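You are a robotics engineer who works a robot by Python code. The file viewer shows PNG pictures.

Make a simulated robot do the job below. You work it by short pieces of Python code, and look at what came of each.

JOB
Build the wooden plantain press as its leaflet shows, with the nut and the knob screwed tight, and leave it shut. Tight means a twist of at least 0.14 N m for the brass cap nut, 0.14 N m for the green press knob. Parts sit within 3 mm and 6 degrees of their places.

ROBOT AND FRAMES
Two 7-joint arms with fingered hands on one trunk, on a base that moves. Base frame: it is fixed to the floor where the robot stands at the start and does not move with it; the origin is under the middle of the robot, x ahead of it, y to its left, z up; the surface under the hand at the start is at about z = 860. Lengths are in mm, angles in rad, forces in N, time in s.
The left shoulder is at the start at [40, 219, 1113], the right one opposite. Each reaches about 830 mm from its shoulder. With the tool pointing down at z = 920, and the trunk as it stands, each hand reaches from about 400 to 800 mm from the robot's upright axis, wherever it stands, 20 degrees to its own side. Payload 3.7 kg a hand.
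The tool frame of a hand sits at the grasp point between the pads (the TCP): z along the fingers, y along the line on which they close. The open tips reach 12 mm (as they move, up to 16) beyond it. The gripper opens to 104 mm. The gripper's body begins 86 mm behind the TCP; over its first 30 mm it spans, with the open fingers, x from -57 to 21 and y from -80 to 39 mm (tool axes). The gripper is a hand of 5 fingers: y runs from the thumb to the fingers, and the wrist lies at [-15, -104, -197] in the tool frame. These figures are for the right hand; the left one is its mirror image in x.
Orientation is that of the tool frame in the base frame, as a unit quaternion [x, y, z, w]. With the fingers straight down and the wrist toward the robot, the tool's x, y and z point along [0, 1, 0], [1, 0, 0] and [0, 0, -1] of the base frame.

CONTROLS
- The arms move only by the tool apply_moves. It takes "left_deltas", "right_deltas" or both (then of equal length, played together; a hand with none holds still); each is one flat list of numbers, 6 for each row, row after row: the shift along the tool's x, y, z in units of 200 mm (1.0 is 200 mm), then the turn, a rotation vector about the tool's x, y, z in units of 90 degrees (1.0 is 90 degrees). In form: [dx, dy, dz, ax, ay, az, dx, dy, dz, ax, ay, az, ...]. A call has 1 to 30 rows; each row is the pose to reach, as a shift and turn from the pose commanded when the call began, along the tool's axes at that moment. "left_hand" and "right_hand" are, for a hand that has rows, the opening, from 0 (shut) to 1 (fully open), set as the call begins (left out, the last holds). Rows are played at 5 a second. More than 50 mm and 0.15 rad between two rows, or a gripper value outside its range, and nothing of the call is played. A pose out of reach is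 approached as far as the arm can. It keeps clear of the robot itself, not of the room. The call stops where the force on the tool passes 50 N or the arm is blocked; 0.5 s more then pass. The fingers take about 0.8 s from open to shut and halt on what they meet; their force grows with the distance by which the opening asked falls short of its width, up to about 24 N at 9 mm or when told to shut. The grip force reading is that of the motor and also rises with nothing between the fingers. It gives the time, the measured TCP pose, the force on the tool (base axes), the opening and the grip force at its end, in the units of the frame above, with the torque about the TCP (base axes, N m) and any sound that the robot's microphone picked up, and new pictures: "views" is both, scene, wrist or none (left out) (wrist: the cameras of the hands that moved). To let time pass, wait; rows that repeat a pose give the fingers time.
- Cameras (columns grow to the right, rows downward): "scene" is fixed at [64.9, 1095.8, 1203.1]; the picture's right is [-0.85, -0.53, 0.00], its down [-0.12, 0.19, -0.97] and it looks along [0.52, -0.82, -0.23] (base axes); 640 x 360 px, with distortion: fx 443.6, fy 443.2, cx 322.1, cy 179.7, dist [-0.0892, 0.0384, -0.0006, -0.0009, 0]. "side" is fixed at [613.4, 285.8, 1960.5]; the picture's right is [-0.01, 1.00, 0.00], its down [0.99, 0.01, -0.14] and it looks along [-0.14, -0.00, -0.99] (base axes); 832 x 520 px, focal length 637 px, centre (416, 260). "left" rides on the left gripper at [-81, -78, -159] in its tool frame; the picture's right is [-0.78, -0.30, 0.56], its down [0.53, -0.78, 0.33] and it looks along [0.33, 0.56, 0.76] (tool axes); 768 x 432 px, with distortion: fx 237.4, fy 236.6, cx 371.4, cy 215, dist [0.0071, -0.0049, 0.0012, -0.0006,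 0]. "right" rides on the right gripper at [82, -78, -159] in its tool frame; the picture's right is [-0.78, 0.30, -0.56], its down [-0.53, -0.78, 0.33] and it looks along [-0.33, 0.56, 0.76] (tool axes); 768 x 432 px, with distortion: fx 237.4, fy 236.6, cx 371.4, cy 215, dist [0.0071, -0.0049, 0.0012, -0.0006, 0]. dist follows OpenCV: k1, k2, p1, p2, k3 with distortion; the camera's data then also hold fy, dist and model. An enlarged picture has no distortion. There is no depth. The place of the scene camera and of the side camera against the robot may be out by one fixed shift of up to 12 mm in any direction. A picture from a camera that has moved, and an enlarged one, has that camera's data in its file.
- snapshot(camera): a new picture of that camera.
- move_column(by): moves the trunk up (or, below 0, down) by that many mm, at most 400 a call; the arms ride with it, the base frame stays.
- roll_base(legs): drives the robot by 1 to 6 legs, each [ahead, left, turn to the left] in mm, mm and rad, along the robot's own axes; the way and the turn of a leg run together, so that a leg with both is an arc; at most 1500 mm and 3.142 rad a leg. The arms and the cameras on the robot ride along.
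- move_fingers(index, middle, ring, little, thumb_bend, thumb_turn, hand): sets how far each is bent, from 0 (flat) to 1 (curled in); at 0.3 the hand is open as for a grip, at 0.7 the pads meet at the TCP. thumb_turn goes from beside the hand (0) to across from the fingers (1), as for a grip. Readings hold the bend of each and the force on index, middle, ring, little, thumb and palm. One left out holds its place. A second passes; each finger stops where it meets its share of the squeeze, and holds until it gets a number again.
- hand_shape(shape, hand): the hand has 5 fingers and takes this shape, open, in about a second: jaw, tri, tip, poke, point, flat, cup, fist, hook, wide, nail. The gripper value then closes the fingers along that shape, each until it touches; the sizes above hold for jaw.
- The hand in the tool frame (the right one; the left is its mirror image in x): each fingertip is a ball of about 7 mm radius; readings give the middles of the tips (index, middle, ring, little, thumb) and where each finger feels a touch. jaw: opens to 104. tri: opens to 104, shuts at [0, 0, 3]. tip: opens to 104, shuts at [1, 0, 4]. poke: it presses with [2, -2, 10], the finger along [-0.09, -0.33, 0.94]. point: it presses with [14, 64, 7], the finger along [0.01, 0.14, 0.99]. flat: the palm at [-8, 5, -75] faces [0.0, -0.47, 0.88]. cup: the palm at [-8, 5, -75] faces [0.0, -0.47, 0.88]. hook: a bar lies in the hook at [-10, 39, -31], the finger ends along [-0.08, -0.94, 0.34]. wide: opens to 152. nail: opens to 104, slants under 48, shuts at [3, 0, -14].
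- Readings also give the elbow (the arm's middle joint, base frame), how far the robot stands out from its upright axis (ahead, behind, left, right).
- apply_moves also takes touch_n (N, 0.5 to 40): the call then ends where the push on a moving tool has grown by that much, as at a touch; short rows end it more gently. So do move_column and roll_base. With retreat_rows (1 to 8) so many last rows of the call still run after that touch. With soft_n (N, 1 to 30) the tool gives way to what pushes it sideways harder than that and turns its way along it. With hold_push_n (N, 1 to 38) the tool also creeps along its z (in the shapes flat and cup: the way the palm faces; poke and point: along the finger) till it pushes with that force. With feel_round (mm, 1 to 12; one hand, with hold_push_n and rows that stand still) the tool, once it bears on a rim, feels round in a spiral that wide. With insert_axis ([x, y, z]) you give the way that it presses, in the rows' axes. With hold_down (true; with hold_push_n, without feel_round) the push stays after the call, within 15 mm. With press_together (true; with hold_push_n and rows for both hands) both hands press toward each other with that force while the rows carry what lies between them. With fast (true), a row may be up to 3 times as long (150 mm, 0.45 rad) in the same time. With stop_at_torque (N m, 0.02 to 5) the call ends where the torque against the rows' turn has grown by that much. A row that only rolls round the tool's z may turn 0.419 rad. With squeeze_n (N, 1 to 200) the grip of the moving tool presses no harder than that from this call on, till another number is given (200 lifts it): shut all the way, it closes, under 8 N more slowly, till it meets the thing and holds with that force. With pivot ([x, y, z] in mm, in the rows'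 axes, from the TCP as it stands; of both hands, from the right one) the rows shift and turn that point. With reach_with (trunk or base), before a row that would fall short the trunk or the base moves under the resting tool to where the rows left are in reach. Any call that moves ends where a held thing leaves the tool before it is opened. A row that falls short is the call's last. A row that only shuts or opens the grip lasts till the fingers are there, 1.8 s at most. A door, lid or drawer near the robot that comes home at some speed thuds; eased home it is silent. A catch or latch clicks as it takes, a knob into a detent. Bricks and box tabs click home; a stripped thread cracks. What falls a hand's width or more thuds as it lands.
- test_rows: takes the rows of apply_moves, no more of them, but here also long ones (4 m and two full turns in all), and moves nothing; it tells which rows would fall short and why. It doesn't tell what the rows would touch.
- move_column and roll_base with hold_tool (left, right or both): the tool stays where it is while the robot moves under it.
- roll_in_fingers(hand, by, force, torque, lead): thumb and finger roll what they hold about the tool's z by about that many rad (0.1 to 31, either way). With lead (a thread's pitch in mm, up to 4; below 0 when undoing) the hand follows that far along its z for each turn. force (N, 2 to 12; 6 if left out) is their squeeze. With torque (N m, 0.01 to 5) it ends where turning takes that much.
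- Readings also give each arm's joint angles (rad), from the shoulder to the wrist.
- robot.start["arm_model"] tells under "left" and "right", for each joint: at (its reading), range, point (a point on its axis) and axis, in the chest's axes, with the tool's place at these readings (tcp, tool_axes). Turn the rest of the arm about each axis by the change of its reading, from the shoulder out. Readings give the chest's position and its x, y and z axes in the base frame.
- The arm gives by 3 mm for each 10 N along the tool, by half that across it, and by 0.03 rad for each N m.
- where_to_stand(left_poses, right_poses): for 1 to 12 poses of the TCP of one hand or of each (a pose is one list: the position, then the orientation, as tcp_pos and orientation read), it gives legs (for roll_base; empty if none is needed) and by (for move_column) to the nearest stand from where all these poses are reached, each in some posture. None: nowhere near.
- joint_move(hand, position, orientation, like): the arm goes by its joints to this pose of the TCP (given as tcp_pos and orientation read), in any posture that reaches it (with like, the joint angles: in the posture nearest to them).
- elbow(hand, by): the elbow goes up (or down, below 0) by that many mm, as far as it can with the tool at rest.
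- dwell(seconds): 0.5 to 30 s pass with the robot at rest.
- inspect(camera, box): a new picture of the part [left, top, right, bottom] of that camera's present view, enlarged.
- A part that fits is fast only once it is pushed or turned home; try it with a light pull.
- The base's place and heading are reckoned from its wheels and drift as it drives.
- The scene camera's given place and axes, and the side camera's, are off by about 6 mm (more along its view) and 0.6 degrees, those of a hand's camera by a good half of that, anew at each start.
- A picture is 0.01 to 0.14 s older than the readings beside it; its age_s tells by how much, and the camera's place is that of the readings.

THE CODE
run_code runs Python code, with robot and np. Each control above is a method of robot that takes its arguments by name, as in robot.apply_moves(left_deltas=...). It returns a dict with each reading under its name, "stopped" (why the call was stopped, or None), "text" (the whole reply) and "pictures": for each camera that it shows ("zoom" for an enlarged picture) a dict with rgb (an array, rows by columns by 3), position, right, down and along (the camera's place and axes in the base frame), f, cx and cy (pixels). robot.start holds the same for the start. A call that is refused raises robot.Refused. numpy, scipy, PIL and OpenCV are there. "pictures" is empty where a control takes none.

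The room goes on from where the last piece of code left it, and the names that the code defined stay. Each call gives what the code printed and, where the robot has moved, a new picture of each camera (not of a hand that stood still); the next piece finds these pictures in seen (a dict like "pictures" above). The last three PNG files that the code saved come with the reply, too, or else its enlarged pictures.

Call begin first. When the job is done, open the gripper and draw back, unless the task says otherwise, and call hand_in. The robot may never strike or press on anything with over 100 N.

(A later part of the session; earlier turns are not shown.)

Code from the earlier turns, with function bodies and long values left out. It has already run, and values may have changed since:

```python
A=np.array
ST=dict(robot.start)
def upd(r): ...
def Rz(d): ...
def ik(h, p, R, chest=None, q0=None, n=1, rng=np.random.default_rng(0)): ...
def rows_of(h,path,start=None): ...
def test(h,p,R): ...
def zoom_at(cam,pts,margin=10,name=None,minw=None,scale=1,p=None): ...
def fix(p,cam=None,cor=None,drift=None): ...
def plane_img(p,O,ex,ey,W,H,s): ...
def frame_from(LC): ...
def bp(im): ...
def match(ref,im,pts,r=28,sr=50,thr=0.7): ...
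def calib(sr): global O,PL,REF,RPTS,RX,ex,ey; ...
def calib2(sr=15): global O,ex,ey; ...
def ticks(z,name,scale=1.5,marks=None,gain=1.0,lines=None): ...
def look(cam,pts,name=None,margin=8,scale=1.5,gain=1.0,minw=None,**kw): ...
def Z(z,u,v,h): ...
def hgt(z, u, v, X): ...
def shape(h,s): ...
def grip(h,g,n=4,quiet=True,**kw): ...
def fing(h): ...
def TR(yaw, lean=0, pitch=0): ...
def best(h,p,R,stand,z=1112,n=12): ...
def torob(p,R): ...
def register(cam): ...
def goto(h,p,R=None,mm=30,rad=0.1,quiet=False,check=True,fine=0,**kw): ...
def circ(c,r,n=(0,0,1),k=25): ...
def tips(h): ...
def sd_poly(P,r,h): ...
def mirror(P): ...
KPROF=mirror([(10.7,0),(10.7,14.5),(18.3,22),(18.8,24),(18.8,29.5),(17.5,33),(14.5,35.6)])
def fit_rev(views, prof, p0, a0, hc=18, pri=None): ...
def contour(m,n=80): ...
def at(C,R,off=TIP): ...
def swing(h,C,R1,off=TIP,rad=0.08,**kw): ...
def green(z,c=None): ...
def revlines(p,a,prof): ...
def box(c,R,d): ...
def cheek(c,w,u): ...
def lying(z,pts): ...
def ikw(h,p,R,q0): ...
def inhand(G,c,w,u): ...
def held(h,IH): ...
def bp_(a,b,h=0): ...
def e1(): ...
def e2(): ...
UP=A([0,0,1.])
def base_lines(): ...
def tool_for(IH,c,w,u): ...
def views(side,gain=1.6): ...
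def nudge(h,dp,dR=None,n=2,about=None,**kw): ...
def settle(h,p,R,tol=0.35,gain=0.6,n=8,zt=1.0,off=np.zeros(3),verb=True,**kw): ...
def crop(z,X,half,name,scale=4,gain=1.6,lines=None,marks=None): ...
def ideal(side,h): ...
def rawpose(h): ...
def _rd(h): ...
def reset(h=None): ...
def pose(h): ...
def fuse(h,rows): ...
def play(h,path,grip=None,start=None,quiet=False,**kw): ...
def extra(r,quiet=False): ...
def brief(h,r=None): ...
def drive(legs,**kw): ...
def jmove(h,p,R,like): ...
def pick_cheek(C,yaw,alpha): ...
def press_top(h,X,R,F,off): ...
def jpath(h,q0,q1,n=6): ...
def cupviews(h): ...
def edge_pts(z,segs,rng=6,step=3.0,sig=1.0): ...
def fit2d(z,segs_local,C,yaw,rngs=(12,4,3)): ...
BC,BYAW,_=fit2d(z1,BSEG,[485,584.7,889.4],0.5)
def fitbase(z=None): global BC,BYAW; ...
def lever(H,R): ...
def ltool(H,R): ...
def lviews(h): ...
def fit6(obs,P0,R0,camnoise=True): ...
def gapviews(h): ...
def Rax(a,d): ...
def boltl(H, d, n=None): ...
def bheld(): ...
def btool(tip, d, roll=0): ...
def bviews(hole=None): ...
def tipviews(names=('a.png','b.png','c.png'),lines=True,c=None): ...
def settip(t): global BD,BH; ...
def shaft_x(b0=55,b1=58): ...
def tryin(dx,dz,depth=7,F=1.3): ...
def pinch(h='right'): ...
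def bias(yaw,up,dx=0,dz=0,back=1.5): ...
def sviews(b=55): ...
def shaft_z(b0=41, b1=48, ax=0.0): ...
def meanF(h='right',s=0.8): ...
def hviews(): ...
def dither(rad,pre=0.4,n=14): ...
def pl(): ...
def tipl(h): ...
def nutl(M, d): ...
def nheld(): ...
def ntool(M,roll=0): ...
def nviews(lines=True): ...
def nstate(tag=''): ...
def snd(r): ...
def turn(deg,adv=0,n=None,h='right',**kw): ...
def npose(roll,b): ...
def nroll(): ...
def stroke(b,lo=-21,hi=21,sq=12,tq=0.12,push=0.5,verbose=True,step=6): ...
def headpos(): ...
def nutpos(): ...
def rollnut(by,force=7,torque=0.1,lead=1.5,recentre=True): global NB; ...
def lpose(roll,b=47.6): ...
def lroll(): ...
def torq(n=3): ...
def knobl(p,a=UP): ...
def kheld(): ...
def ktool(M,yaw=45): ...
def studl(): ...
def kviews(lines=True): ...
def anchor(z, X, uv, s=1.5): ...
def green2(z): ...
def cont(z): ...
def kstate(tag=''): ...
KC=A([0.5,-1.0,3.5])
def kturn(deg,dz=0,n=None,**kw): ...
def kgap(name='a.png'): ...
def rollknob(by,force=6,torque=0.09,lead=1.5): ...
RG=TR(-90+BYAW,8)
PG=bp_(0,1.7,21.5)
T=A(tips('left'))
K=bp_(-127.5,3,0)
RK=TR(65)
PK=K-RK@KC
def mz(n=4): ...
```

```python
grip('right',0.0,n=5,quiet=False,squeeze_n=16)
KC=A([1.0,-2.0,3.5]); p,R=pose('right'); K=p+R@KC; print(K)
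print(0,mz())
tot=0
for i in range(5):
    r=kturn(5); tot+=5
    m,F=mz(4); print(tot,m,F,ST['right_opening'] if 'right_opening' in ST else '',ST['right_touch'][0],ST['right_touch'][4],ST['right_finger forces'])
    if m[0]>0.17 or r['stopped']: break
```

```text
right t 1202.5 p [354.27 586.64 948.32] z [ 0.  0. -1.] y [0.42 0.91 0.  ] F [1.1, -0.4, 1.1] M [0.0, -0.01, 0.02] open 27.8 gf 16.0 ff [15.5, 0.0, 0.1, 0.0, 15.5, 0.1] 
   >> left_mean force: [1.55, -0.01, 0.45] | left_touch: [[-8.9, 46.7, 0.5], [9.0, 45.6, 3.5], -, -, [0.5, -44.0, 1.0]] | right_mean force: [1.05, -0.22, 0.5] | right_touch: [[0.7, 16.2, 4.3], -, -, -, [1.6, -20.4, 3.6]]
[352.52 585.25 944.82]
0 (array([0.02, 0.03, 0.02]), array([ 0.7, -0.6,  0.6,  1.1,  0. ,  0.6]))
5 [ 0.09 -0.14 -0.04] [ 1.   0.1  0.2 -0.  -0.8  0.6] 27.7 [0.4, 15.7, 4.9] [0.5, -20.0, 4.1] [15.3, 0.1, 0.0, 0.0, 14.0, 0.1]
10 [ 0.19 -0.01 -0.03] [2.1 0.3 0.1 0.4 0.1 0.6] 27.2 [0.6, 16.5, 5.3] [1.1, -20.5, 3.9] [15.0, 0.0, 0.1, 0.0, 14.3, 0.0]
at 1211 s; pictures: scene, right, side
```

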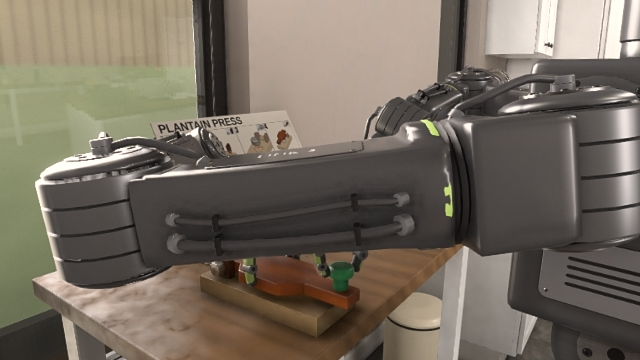

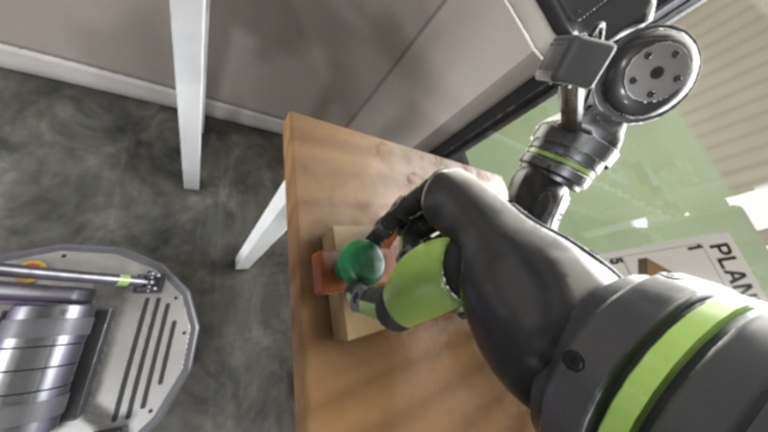

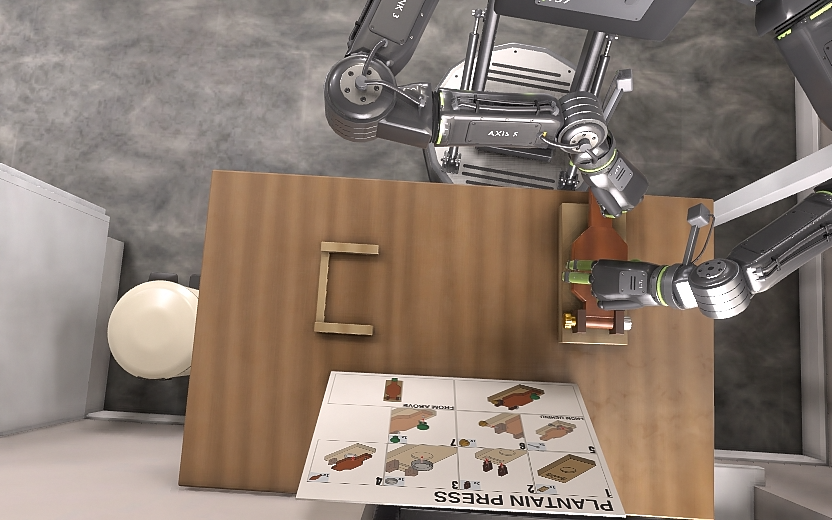

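```python
m,F=mz(8); print(tot,'%.3f'%m[0],m,F)
for i in range(4):
    if m[0]>0.22: break
    r=kturn(2.0); tot+=2
    m,F=mz(8); print(tot,'%.3f'%m[0],m,F,ST['right_opening'],ST['right_touch'][0],ST['right_touch'][4],ST['right_finger forces'])
    if r['stopped']: break
z=look('right',[bp_(-127,0,20),bp_(-127,0,100),bp_(-162,0,28),bp_(-90,0,28),bp_(-127,35,8),bp_(-127,-35,50)],'b.png',gain=1.4,scale=1.2,lines=knobl(bp_(-127.5,3,28)))
```

```text
10 0.169 [ 0.17 -0.05 -0.05] [1.8 0.1 0.2 0.2 0.  0.6]
12 0.126 [ 0.13 -0.09 -0.06] [-0.3  0.1  1.9  0.9 -0.2  0.5] 27.0 [-0.6, 16.1, 5.7] [0.1, -19.1, 4.4] [14.6, 0.1, 0.0, 0.0, 15.1, 0.1]
14 0.119 [ 0.12 -0.09 -0.03] [ 0.   0.4  0.8  0.7 -0.4  0.3] 26.8 [0.1, 16.2, 4.4] [-0.4, -18.4, 4.6] [14.7, 0.0, 0.0, 0.0, 14.7, 0.0]
16 0.133 [ 0.13 -0.16 -0.07] [-1.7  1.   1.   1.2 -0.8  0.3] 26.8 [0.4, 16.2, 4.9] [-1.3, -19.5, 3.6] [14.9, 0.0, 0.1, 0.1, 15.0, 0.1]
18 0.179 [ 0.18 -0.17 -0.06] [-0.6  0.7  2.   0.8 -0.9  0.3] 26.8 [0.2, 15.6, 4.9] [0.1, -18.7, 4.2] [14.9, 0.0, 0.0, 0.0, 14.6, 0.1]
at 1234 s; pictures: scene, right, side, b.png
```

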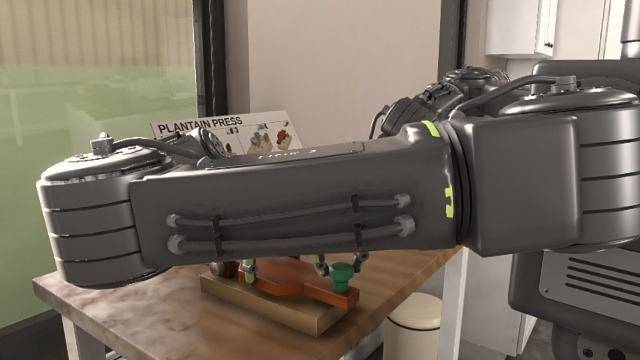

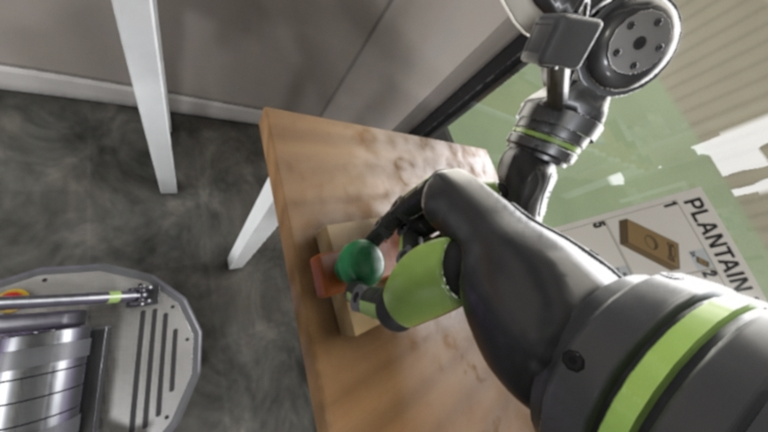

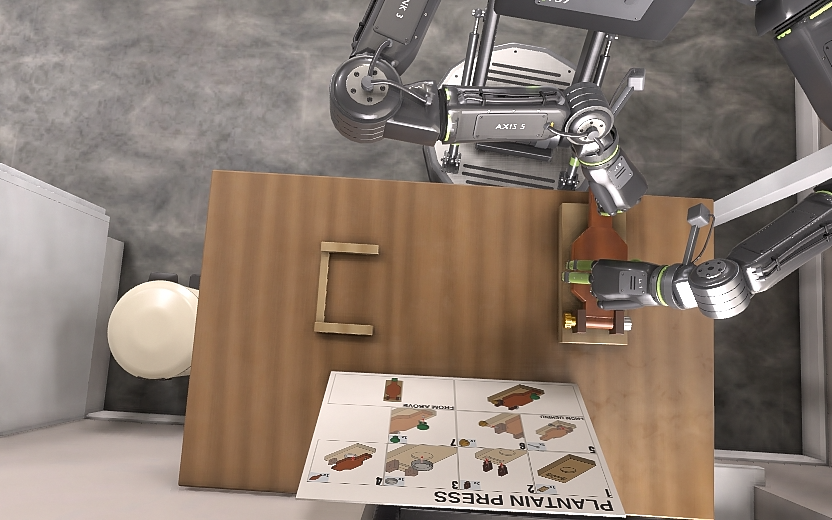

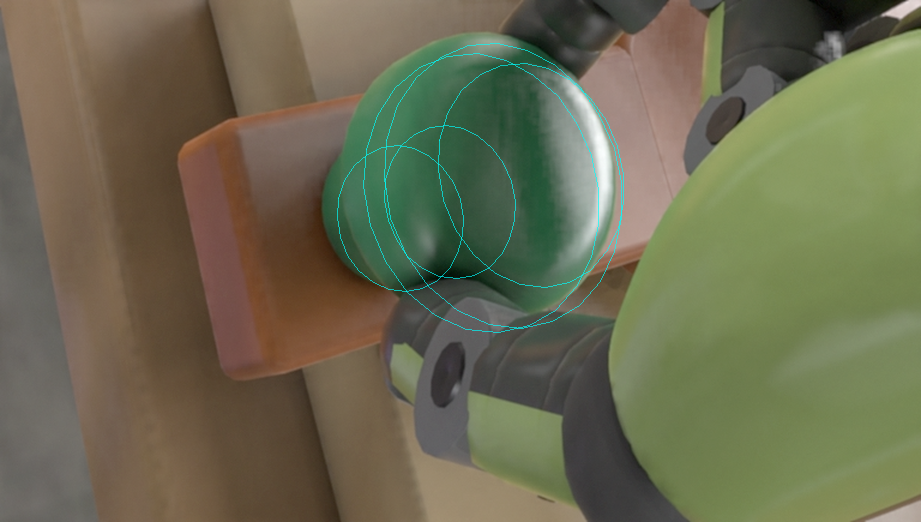

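```python
for i in range(5):
    r=kturn(3.0); tot+=3
    m0=ST['right_moment'][2]
    m,F=mz(6); print(tot,m0,'%.3f'%m[0],m,F,ST['right_opening'],ST['right_touch'][0],ST['right_touch'][4],ST['right_finger forces'])
    if r['stopped'] or m[0]>0.22: break
print(tipl('right')[[0,4]])
z=look('right',[bp_(-127,0,20),bp_(-127,0,100),bp_(-162,0,28),bp_(-90,0,28),bp_(-127,35,8),bp_(-127,-35,50)],'b.png',gain=1.4,scale=1.2,lines=knobl(bp_(-127.5,3,28)))
```

```text
21 0.21 0.196 [ 0.2  -0.2  -0.14] [-0.2  0.2  1.7  1.1 -0.5  0.3] 26.8 [0.1, 15.9, 4.5] [0.7, -18.1, 3.1] [14.8, 0.0, 0.0, 0.0, 14.5, 0.1]
24 0.11 0.056 [ 0.06 -0.   -0.05] [ 1.1 -0.9  3.   1.   0.3  0.8] 27.8 [0.6, 16.2, 5.7] [1.2, -19.2, 3.6] [15.6, 0.0, 0.0, 0.1, 15.4, 0.0]
27 0.04 0.039 [ 0.04  0.06 -0.04] [ 0.6 -0.6  2.6  1.   0.8  0.7] 27.9 [1.0, 15.5, 5.0] [-0.4, -18.7, 4.3] [15.5, 0.0, 0.0, 0.1, 15.5, 0.0]
30 0.14 0.124 [ 0.12 -0.01 -0.07] [ 1.6 -0.   2.5  0.6  0.5  0.4] 27.9 [1.0, 16.0, 5.2] [0.3, -18.7, 4.3] [15.2, 0.0, 0.1, 0.0, 15.1, 0.0]
33 0.14 0.178 [ 0.18  0.02 -0.1 ] [ 1.9 -1.1  3.   0.6  1.   0.2] 27.0 [-0.8, 15.8, 4.7] [1.2, -17.5, 4.3] [14.6, 0.0, 0.0, 0.0, 14.0, 0.0]
Traceback (most recent call last):
  File "code158", line 6, in <module>
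    print(tipl('right')[[0,4]])
          ~~~~~~~~~~~~~^^^^^^^
TypeError: list indices must be integers or slices, not list
at 1254 s; pictures: scene, right, side
```

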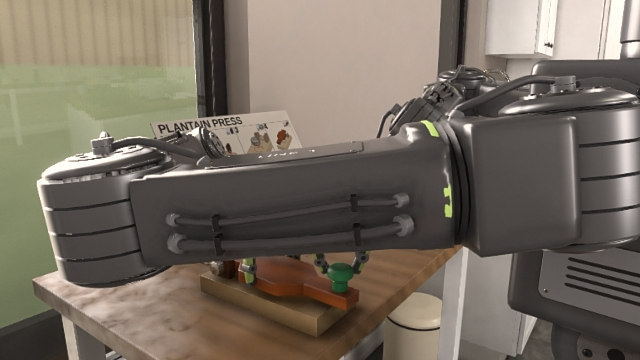

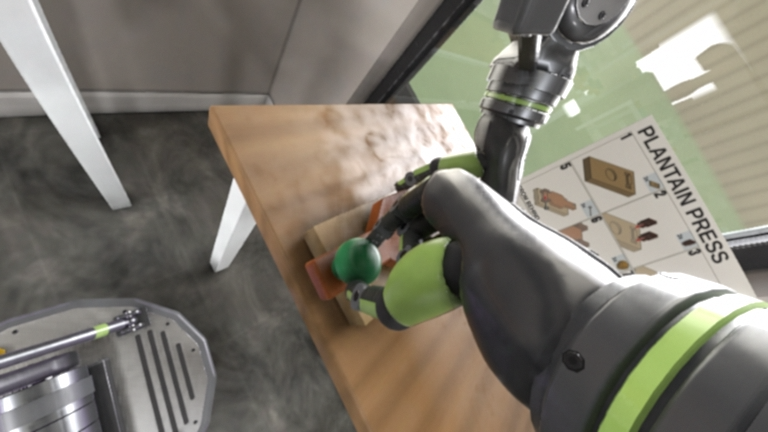

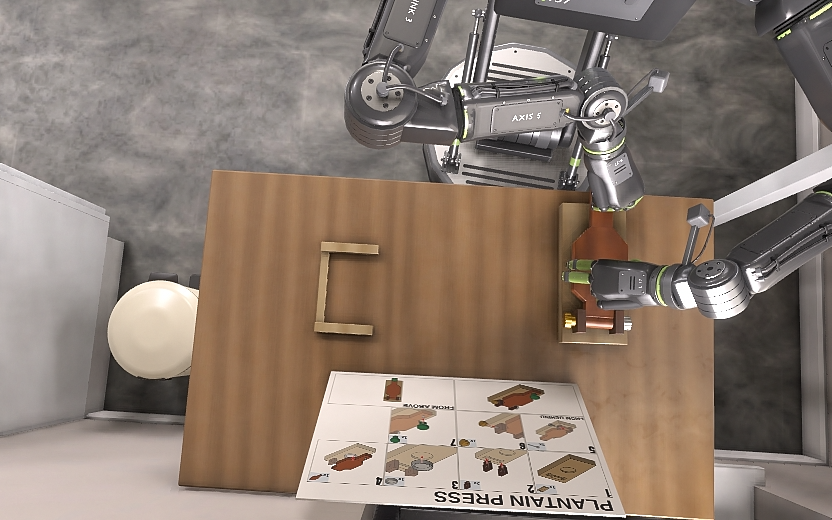

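```python
import cv2
from PIL import Image
def kz(cam='right'):
    Kc=A([K[0],K[1],948.0])
    z=look(cam,[Kc+[22,0,0],Kc+[-22,0,0],Kc+[0,22,0],Kc+[0,-22,0]],'tmp.png',margin=2,scale=1.0)
    return z
def topview(z,h=953.0,s=20,W=22):
    g=np.arange(-W,W,1/s); X,Y=np.meshgrid(g,g)
    r=np.hypot(X,Y); Z=h-np.interp(r,[0,8,14.5,18.8,25],[0,0.1,0.8,6.1,6.1])
    P=np.stack([K[0]+Y,K[1]+X,Z],-1).reshape(-1,3)-A(z['position'])
    d=P@A(z['along']); u=z['cx']+z['f']*(P@A(z['right']))/d; v=z['cy']+z['f']*(P@A(z['down']))/d
    return cv2.remap(np.ascontiguousarray(z['rgb']),u.reshape(X.shape).astype('f4'),v.reshape(X.shape).astype('f4'),cv2.INTER_CUBIC)
def hp(im):
    g=im.astype('f4').mean(2); a=cv2.GaussianBlur(g,(0,0),2.5); b=cv2.GaussianBlur(g,(0,0),14)
    return np.clip(128+(a-b)/(b+10)*3000,0,255).astype('u1')
z1=kz(); t1=topview(z1); print(z1['rgb'].shape,z1['f'])
Image.fromarray(np.hstack([t1,np.dstack([hp(t1)]*3)])).save('t1.png')
print(mz(4))
```

```text
(435, 768, 3) 1425.6
(array([ 0.18,  0.01, -0.11]), array([ 1.8, -1. ,  3.1,  0.8,  0.9, -0.5]))
at 1256 s; pictures: scene, side, tmp.png, t1.png
```

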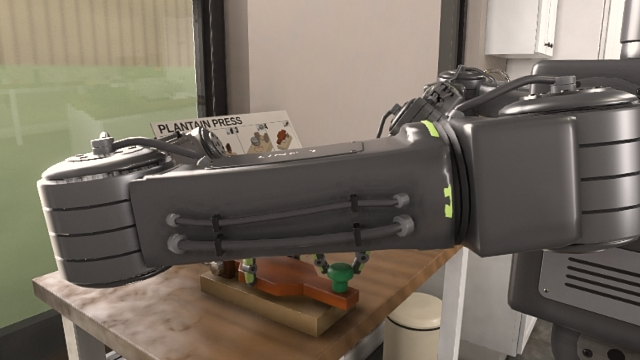

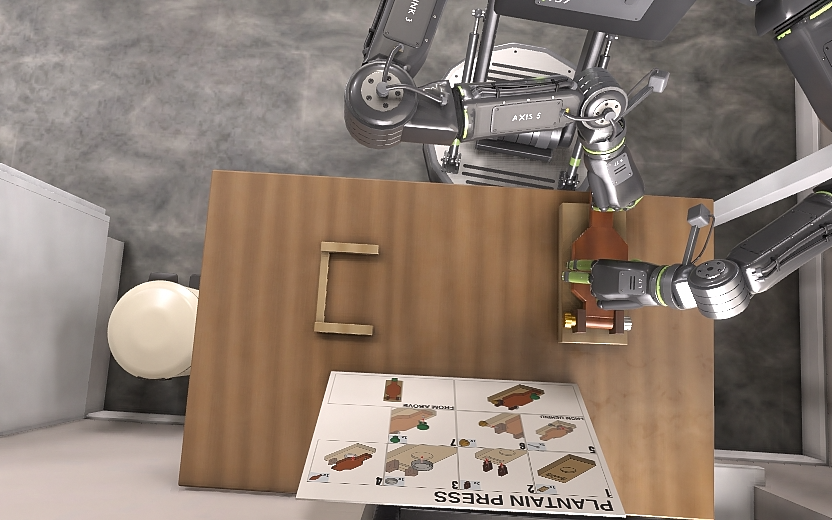

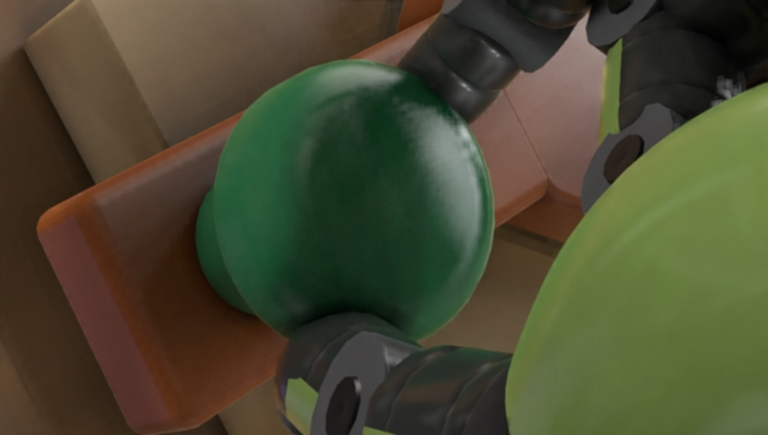

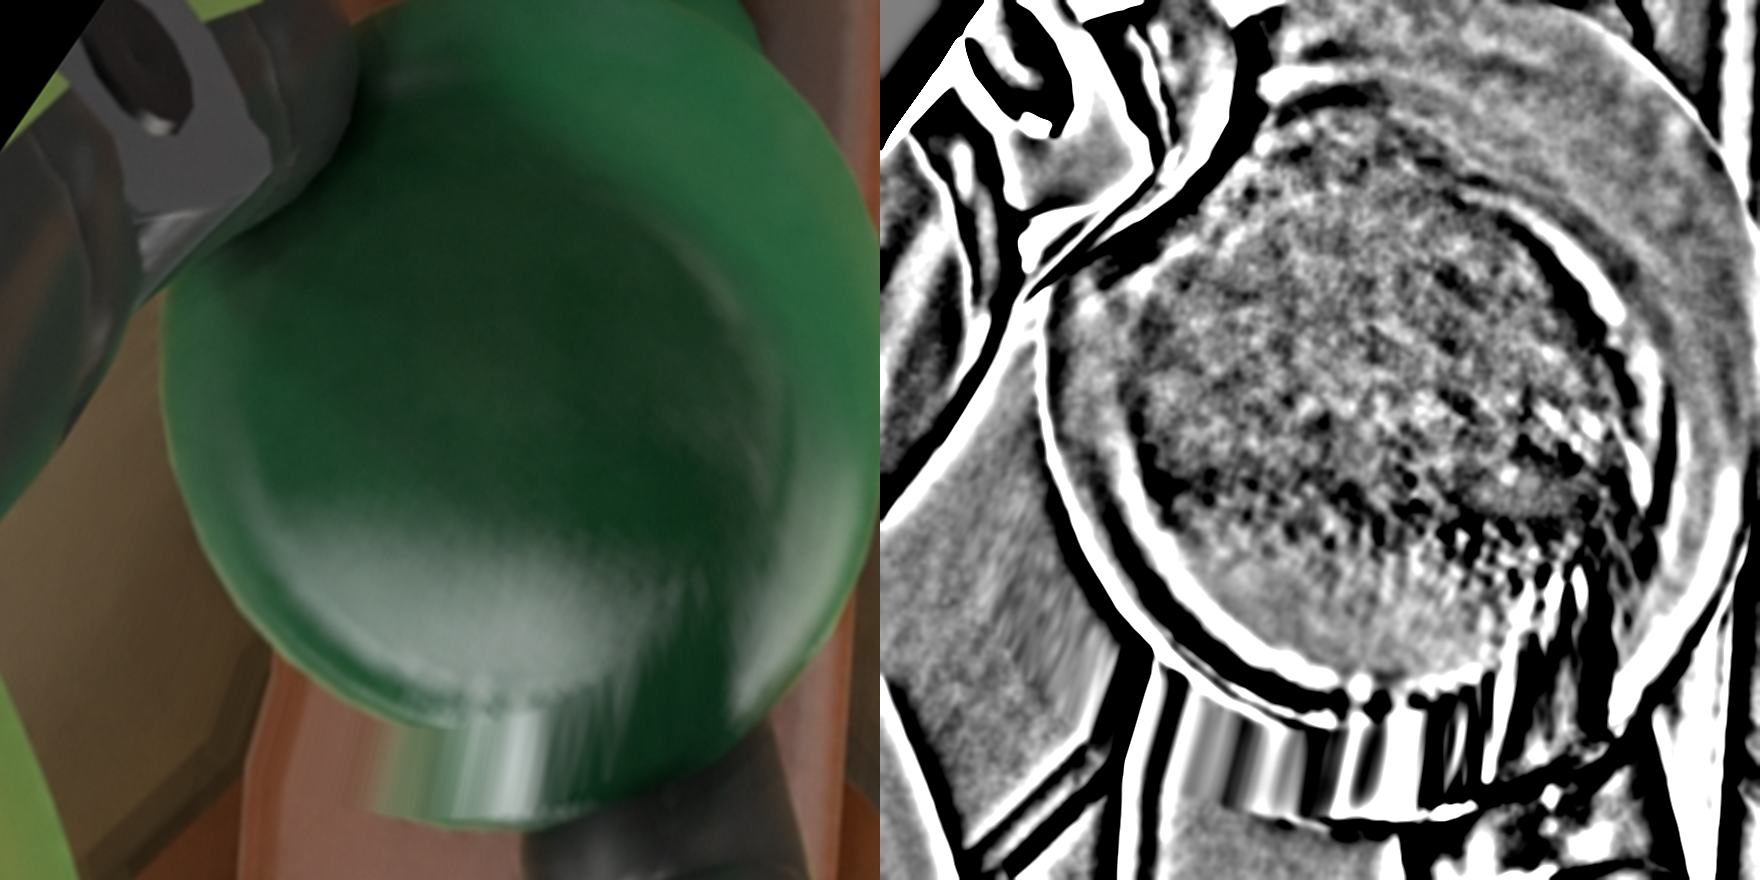

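```python
kturn(-8); print(mz(3))
T=tips('right'); c=(T[0]+T[4])/2; print('mid',c,K)
grip('right',0.52,n=5,quiet=False)
print(mz(3))
z=look('right',[bp_(-127,0,20),bp_(-127,0,100),bp_(-162,0,28),bp_(-90,0,28),bp_(-127,35,8),bp_(-127,-35,50)],'b.png',gain=1.4,scale=1.2,lines=knobl(bp_(-127.5,3,28)))
z=look('left',[bp_(-127,0,20),bp_(-127,0,70),bp_(-162,0,28),bp_(-90,0,28),bp_(-127,35,8),bp_(-127,-35,50)],'a.png',gain=1.4,scale=1.2,lines=knobl(bp_(-127.5,3,28)))
```

```text
(array([-0.05,  0.01, -0.13]), array([ 1.9, -1.8,  2.5,  0.7,  1.1,  0.4]))
mid [353.18 586.34 946.25] [352.52 585.25 944.82]
right t 1261.7 p [355.28 585.77 949.96] z [ 0.  0. -1.] y [0.76 0.65 0.  ] F [0.3, -0.1, 0.0] M [-0.02, 0.03, 0.0] open 55.5 gf 0.0 ff [0.0, 0.0, 0.1, 0.0, 0.0, 0.1] 
   >> left_mean force: [0.94, 0.17, -0.19] | left_touch: [[-7.2, 45.6, 1.3], [9.4, 46.1, 4.4], -, -, [-0.6, -44.3, 1.0]] | right_mean force: [-0.18, -0.52, 0.27]
(array([0.  , 0.07, 0.02]), array([-0.3,  0.4,  0.2,  0. ,  0.4,  0.1]))
at 1263 s; pictures: scene, right, side, b.png, a.png
```

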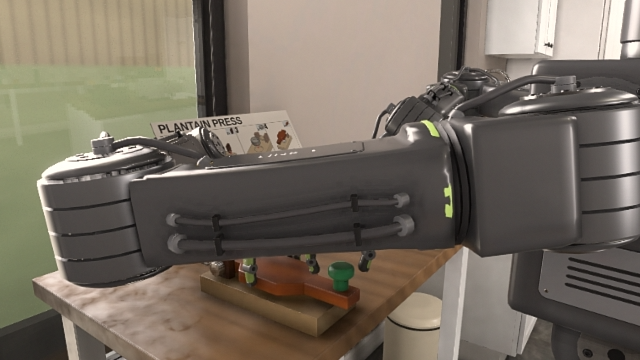

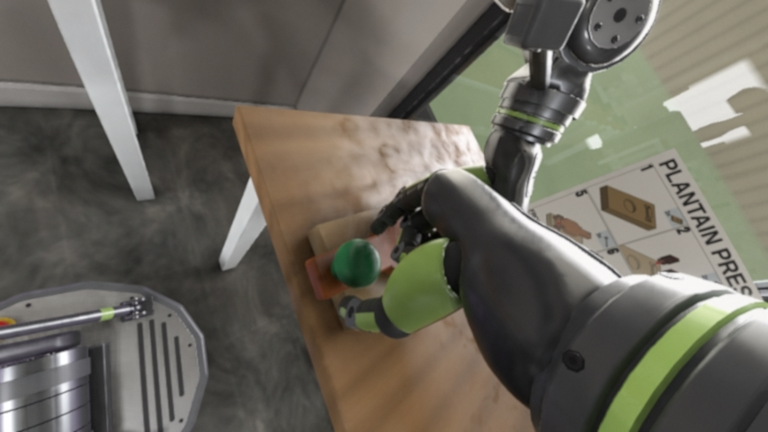

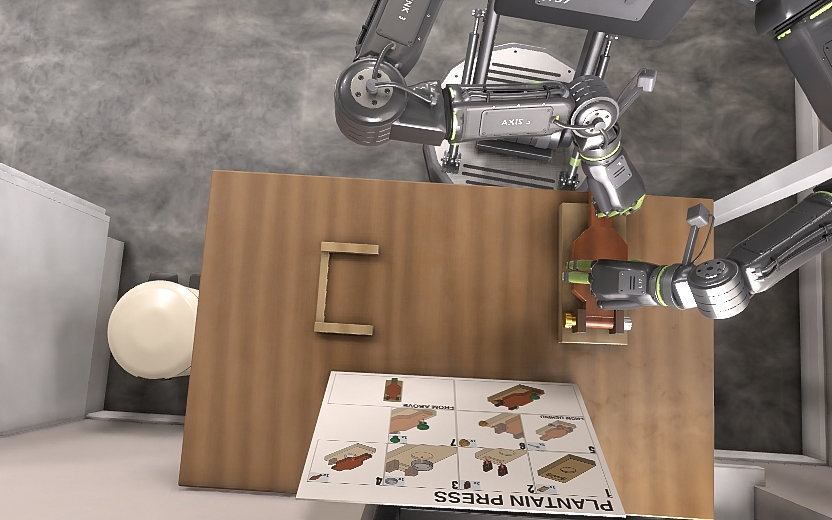

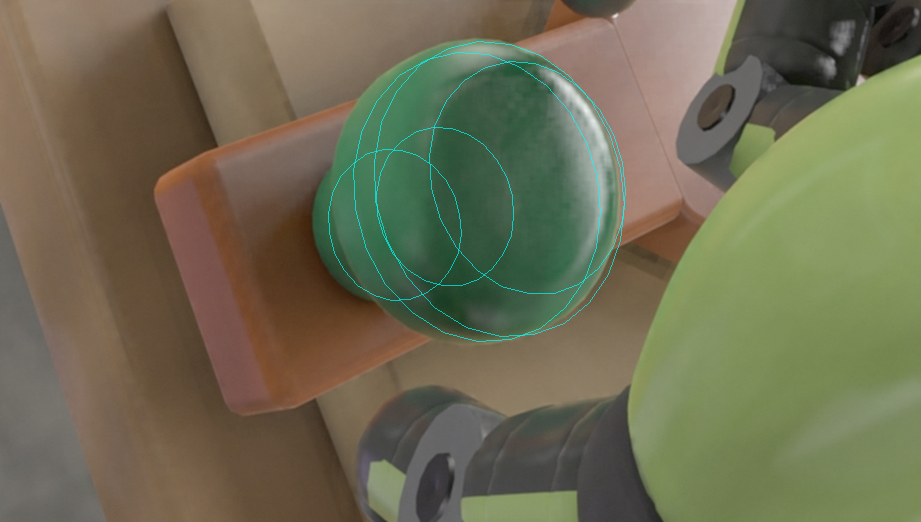

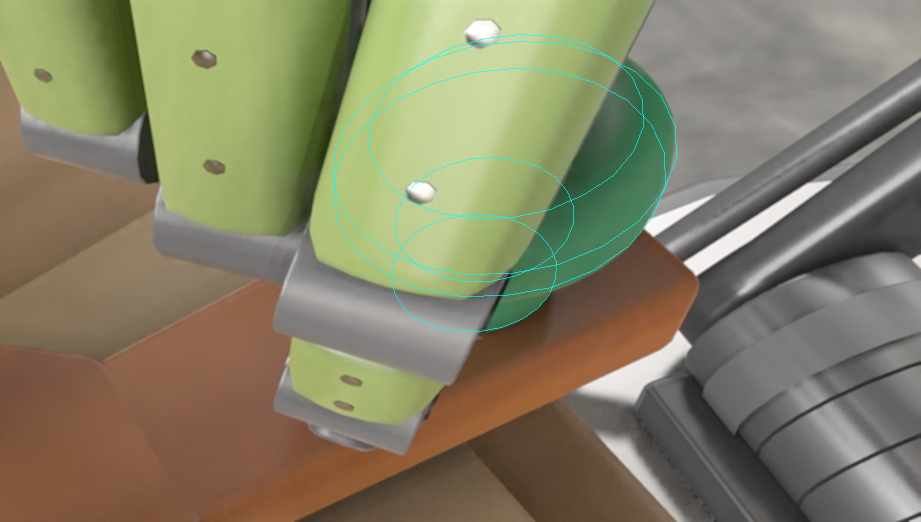

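```python
K=A([352.7,585.5,943.4])
def kto(yaw,n=2,**kw):
    R=TR(yaw); p0,R0=pose('right'); y0=np.degrees(np.arctan2(R0[1,1],R0[0,1]))
    path=[(K-TR(y)@KC,TR(y)) for y in np.linspace(y0,yaw,n+1)[1:]]
    r=play('right',path+[path[-1]]*2,quiet=True,**kw); snd(r); return r
kto(75,n=7,touch_n=3); kto(75)
brief('right')
grip('right',0.0,n=8,quiet=False,squeeze_n=6)
grip('right',0.0,n=5,quiet=False,squeeze_n=22)
print(mz(4))
yw=75
for i in range(8):
    yw-=3; r=kto(yw)
    m0=ST['right_moment'][2]
    m,F=mz(4); print(yw,m0,'%.3f'%m[0],m,F,ST['right_opening'],ST['right_touch'][0],ST['right_touch'][4],ST['right_finger forces'][0],pose('right')[0])
    if r['stopped'] or m[0]>0.23: break
```

```text
right t 1266.3 p [354.03 587.53 946.83] z [-0.  0. -1.] y [ 0.26  0.97 -0.  ] F [0.7, 0.4, 0.5] M [0.03, 0.01, 0.01] open 55.5 gf 0.0 ff [0.0, 0.1, 0.1, 0.0, 0.0, 0.0] 
right t 1269.1 p [354.03 587.53 946.83] z [-0.  0. -1.] y [ 0.26  0.97 -0.  ] F [0.1, 0.2, 1.0] M [-0.02, -0.01, 0.04] open 30.2 gf 5.6 ff [6.8, 0.0, 0.0, 0.0, 5.9, 0.0] 
   >> left_mean force: [0.23, 0.01, 0.13] | left_touch: [[-9.1, 46.0, 1.3], [8.9, 45.4, 4.0], -, -, [-0.5, -44.0, 0.7]] | right_mean force: [0.33, 0.18, 0.2] | right_touch: [[0.5, 18.4, 5.2], -, -, -, [0.6, -20.2, 5.2]]
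right t 1270.2 p [354.03 587.53 946.83] z [-0.  0. -1.] y [ 0.26  0.97 -0.  ] F [3.4, -1.5, 1.4] M [0.07, -0.05, -0.14] open 29.7 gf 22.1 ff [19.9, 0.0, 0.1, 0.0, 19.6, 0.0] 
   >> left_mean force: [-0.46, 0.05, 0.06] | left_touch: [[-9.6, 45.8, 0.8], [9.0, 46.6, 3.4], -, -, [0.5, -44.2, 1.3]] | right_mean force: [2.14, -0.23, 0.95] | right_touch: [[5.0, 17.4, 4.6], -, -, -, [1.7, -20.0, 3.2]]
(array([ 0.08, -0.02,  0.07]), array([ 1.8,  0.6,  1.2, -1. , -0.7,  1.1]))
72 0.21 0.216 [ 0.22 -0.3   0.04] [-0.9  2.8  0.7  0.7 -2.7  0.6] 27.8 [-0.9, 17.4, 5.0] [1.6, -20.5, 3.2] 23.4 [354.39 587.16 947.08]
69 0.26 0.270 [ 0.27 -0.25  0.04] [ 2.1  2.   0.6 -1.3 -2.2  0.9] 27.6 [0.6, 18.2, 5.0] [2.1, -19.6, 4.5] 22.7 [354.43 587.11 947.06]
at 1278 s; pictures: scene, right, side
```

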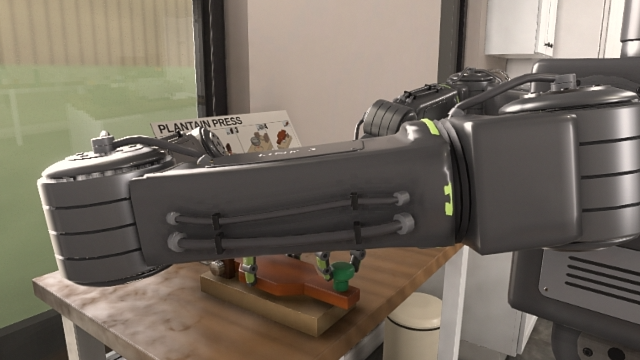

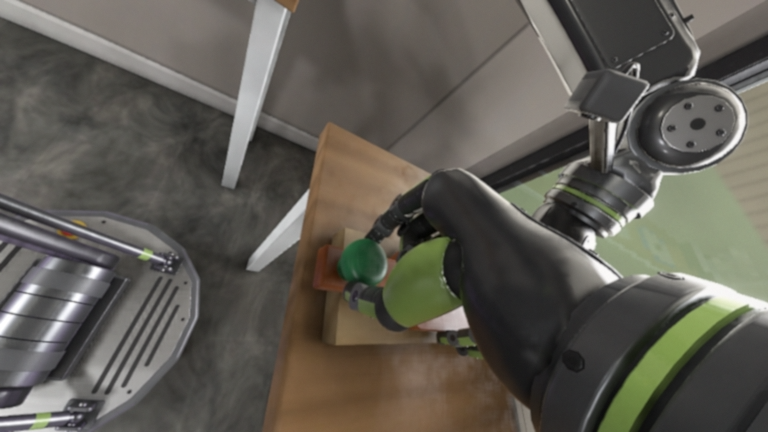

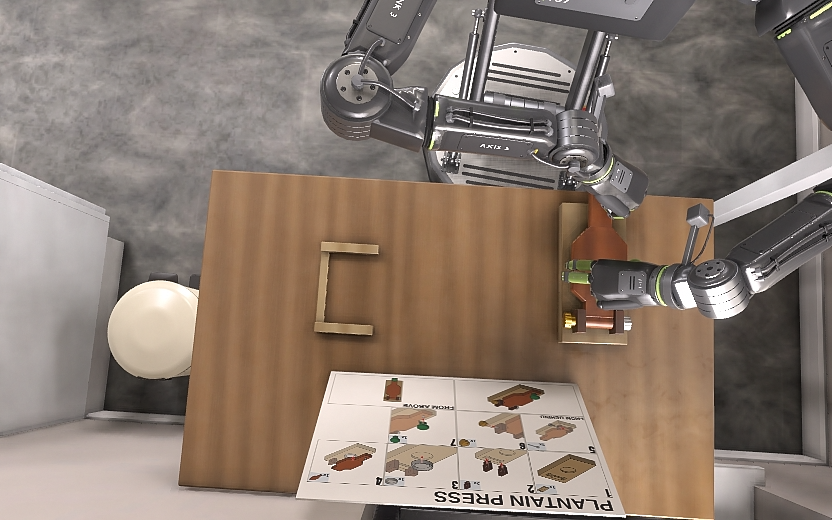

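```python
for i in range(2): print(mz(6))
kto(72.5); print(mz(2))
grip('right',0.55,n=5,quiet=False)
print(mz(3))
p,R=pose('right'); goto('right',p+[0,0,50],R,mm=12,touch_n=3)
goto('right',A([330,470,1030]),TR(50),touch_n=5)
z=look('left',[bp_(-127,0,20),bp_(-127,0,70),bp_(-162,0,28),bp_(-90,0,28),bp_(-127,35,8),bp_(-127,-35,50)],'a.png',gain=1.4,scale=1.2,lines=knobl(bp_(-127.5,3,28)))
z=look('side',[bp_(-160,-70),bp_(130,70),bp_(-160,70,60),bp_(130,-70,60)],'s.png',scale=1.5,lines=lever(bp_(85,0,18),Rz(BYAW))+knobl(bp_(-127,0,28))+[A([bp_(a,b) for a,b in((120,55),(120,-55),(-120,-55),(-120,55),(120,55))])])
```

```text
(array([ 0.26, -0.21,  0.03]), array([ 1.8,  2.3,  0.6, -1.1, -1.8,  0.1]))
(array([ 0.27, -0.18,  0.02]), array([ 1.6,  1.6,  1.1, -1.1, -1.5,  0.5]))
(array([ 0.18, -0.23,  0.04]), array([ 2.6,  1.4,  1.9, -1.1, -2. ,  0.8]))
right t 1288.4 p [353.92 587.01 946.84] z [-0.  0. -1.] y [0.3  0.95 0.  ] F [-0.1, -0.8, 0.2] M [-0.02, -0.03, 0.0] open 58.6 gf 0.1 ff [0.0, 0.0, 0.0, 0.0, 0.0, 0.0] 
   >> left_mean force: [-0.18, -0.79, 0.41] | left_touch: [[-9.3, 46.3, 2.4], [9.3, 45.8, 4.0], -, -, [-0.9, -43.6, 0.3]] | right_mean force: [0.4, 0.28, 0.63]
(array([-0.01,  0.01, -0.02]), array([-0.1, -0.2,  0.3,  0.2,  0.2,  0.2]))
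right t 1292.3 p [353.81 587.01 996.49] z [-0.  0. -1.] y [0.3  0.95 0.  ] F [-0.5, -0.3, 0.5] M [0.01, -0.02, 0.02] open 58.6 gf 0.0 ff [0.0, 0.0, 0.0, 0.0, 0.0, 0.1] 
   err [-0.11  0.   -0.35] 0.12 q [1.726, 0.33, -1.604, 1.972, 1.555, -0.895, 0.264] elbow [281.3, 185.0, 1202.8]
right t 1297.7 p [ 329.73  469.94 1029.53] z [-0. -0. -1.] y [ 0.64  0.77 -0.  ] F [1.3, -0.5, 0.4] M [0.01, -0.02, -0.04] open 58.6 gf 0.2 ff [0.0, 0.0, 0.0, 0.0, 0.1, 0.0] 
   err [-0.27 -0.06 -0.47] 0.12 q [1.871, 0.716, -1.602, 2.293, 1.484, -1.0, 0.632] elbow [201.2, 89.5, 1231.2]
at 1298 s; pictures: scene, right, side, a.png, s.png
```

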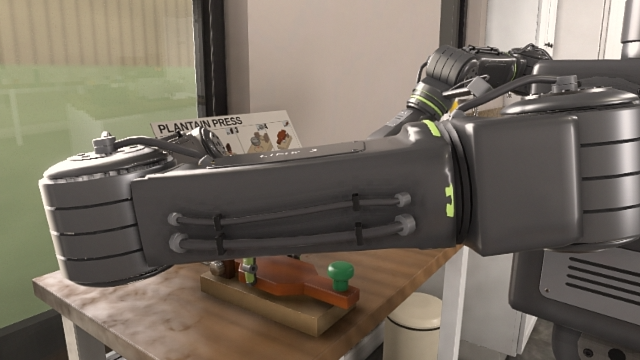

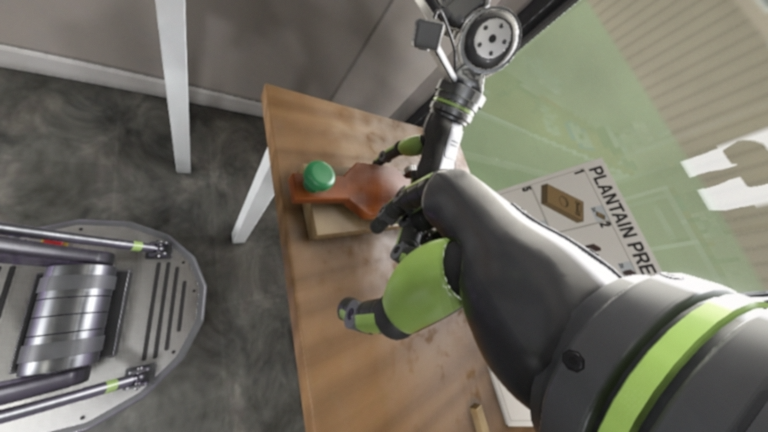

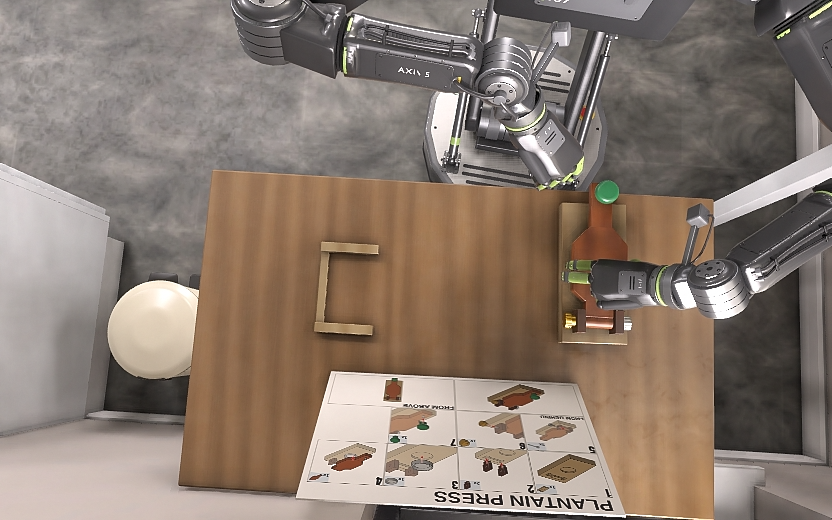

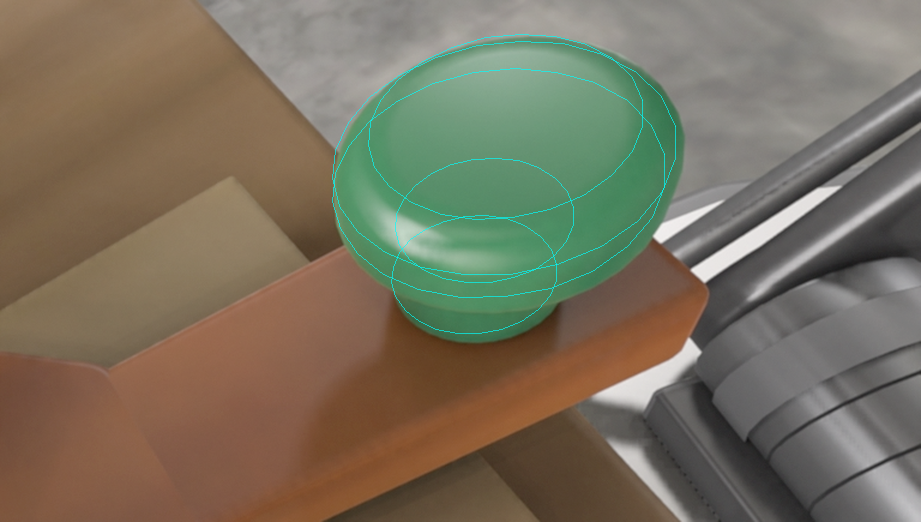

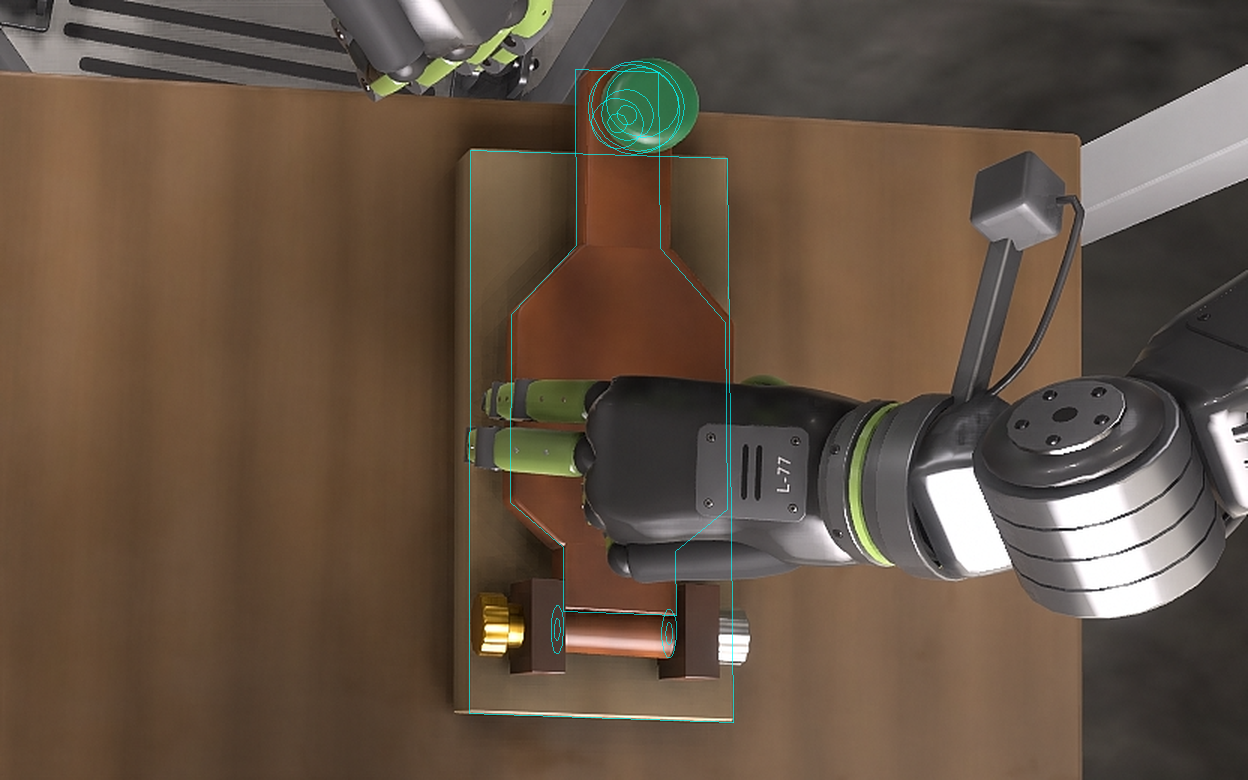

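```python
def meas(name='s.png'):
    global BC,BYAW
    z=look('side',[bp_(-160,-70),bp_(130,70),bp_(-160,70,60),bp_(130,-70,60)],'tmp.png')
    segs=[[[-118,55,0],[-75,55,0]],[[45,55,0],[70,55,0]],[[108,55,0],[118,55,0]],[[-120,-53,0],[-120,-25,0]],[[-120,32,0],[-120,53,0]],[[120,-53,0],[120,53,0]],[[-118,-55,-29.6],[118,-55,-29.6]]]
    C,y,e=fit2d(z,segs,BC,BYAW,rngs=(6,3,3)); BYAW=float(y)-0.08; BC=C-e1()*0.45
    c=contour(green(z),100)
    p,a,er=fit_rev([(z,c)],KPROF,bp_(-127,2,28),UP,pri=A([0,0,30,30,30]))
    kb=(p-BC)@Rz(BYAW)
    # handle edges: far top edge (b=+17.5,h=28) and near bottom edge (b=-17.5,h=14)
    Ch,yh,eh=fit2d(z,[[[-108,17.5,28],[-78,17.5,28]],[[-72,19.3,28],[-46,42.7,28]],[[-72,-19.3,28],[-46,-42.7,28]]],bp_(0,1,0),BYAW,rngs=(10,4,3))
    print('base',BC,round(BYAW,2),round(e,2),'knob abh',kb,round(er,2),'handle at a=-90 b',(((Ch+Rz(yh)@[-90,0,0])-BC)@Rz(BYAW))[1].round(2))
    ticks(z,name,1.5,lines=lever(bp_(85,0,18),Rz(BYAW))+knobl(bp_(-127,0,28))[2:]+[A([bp_(a,b) for a,b in((120,55),(120,-55),(-120,-55),(-120,55),(120,55))])])
    return kb
kb=meas()
r=nudge('left',[0,0,0],Rz(0.9),n=3,about=bp_(85,0,18)); print(meanF('left'))
kb=meas()
```

```text
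Traceback (most recent call last):
  File "code164", line 14, in <module>
    kb=meas()
  File "code164", line 7, in meas
    p,a,er=fit_rev([(z,c)],KPROF,bp_(-127,2,28),UP,pri=A([0,0,30,30,30]))
           ~~~~~~~^^^^^^^^^^^^^^^^^^^^^^^^^^^^^^^^^^^^^^^^^^^^^^^^^^^^^^^
  File "code25", line 21, in fit_rev
    s=least_squares(f,np.zeros(5),loss='cauchy',f_scale=.5,diff_step=None,x_scale=1,jac='3-point')
  File "code25", line 19, in f
    if pri: out.append(x*pri)
       ^^^
ValueError: The truth value of an array with more than one element is ambiguous. Use a.any() or a.all()
at 1298 s; pictures: tmp.png
```

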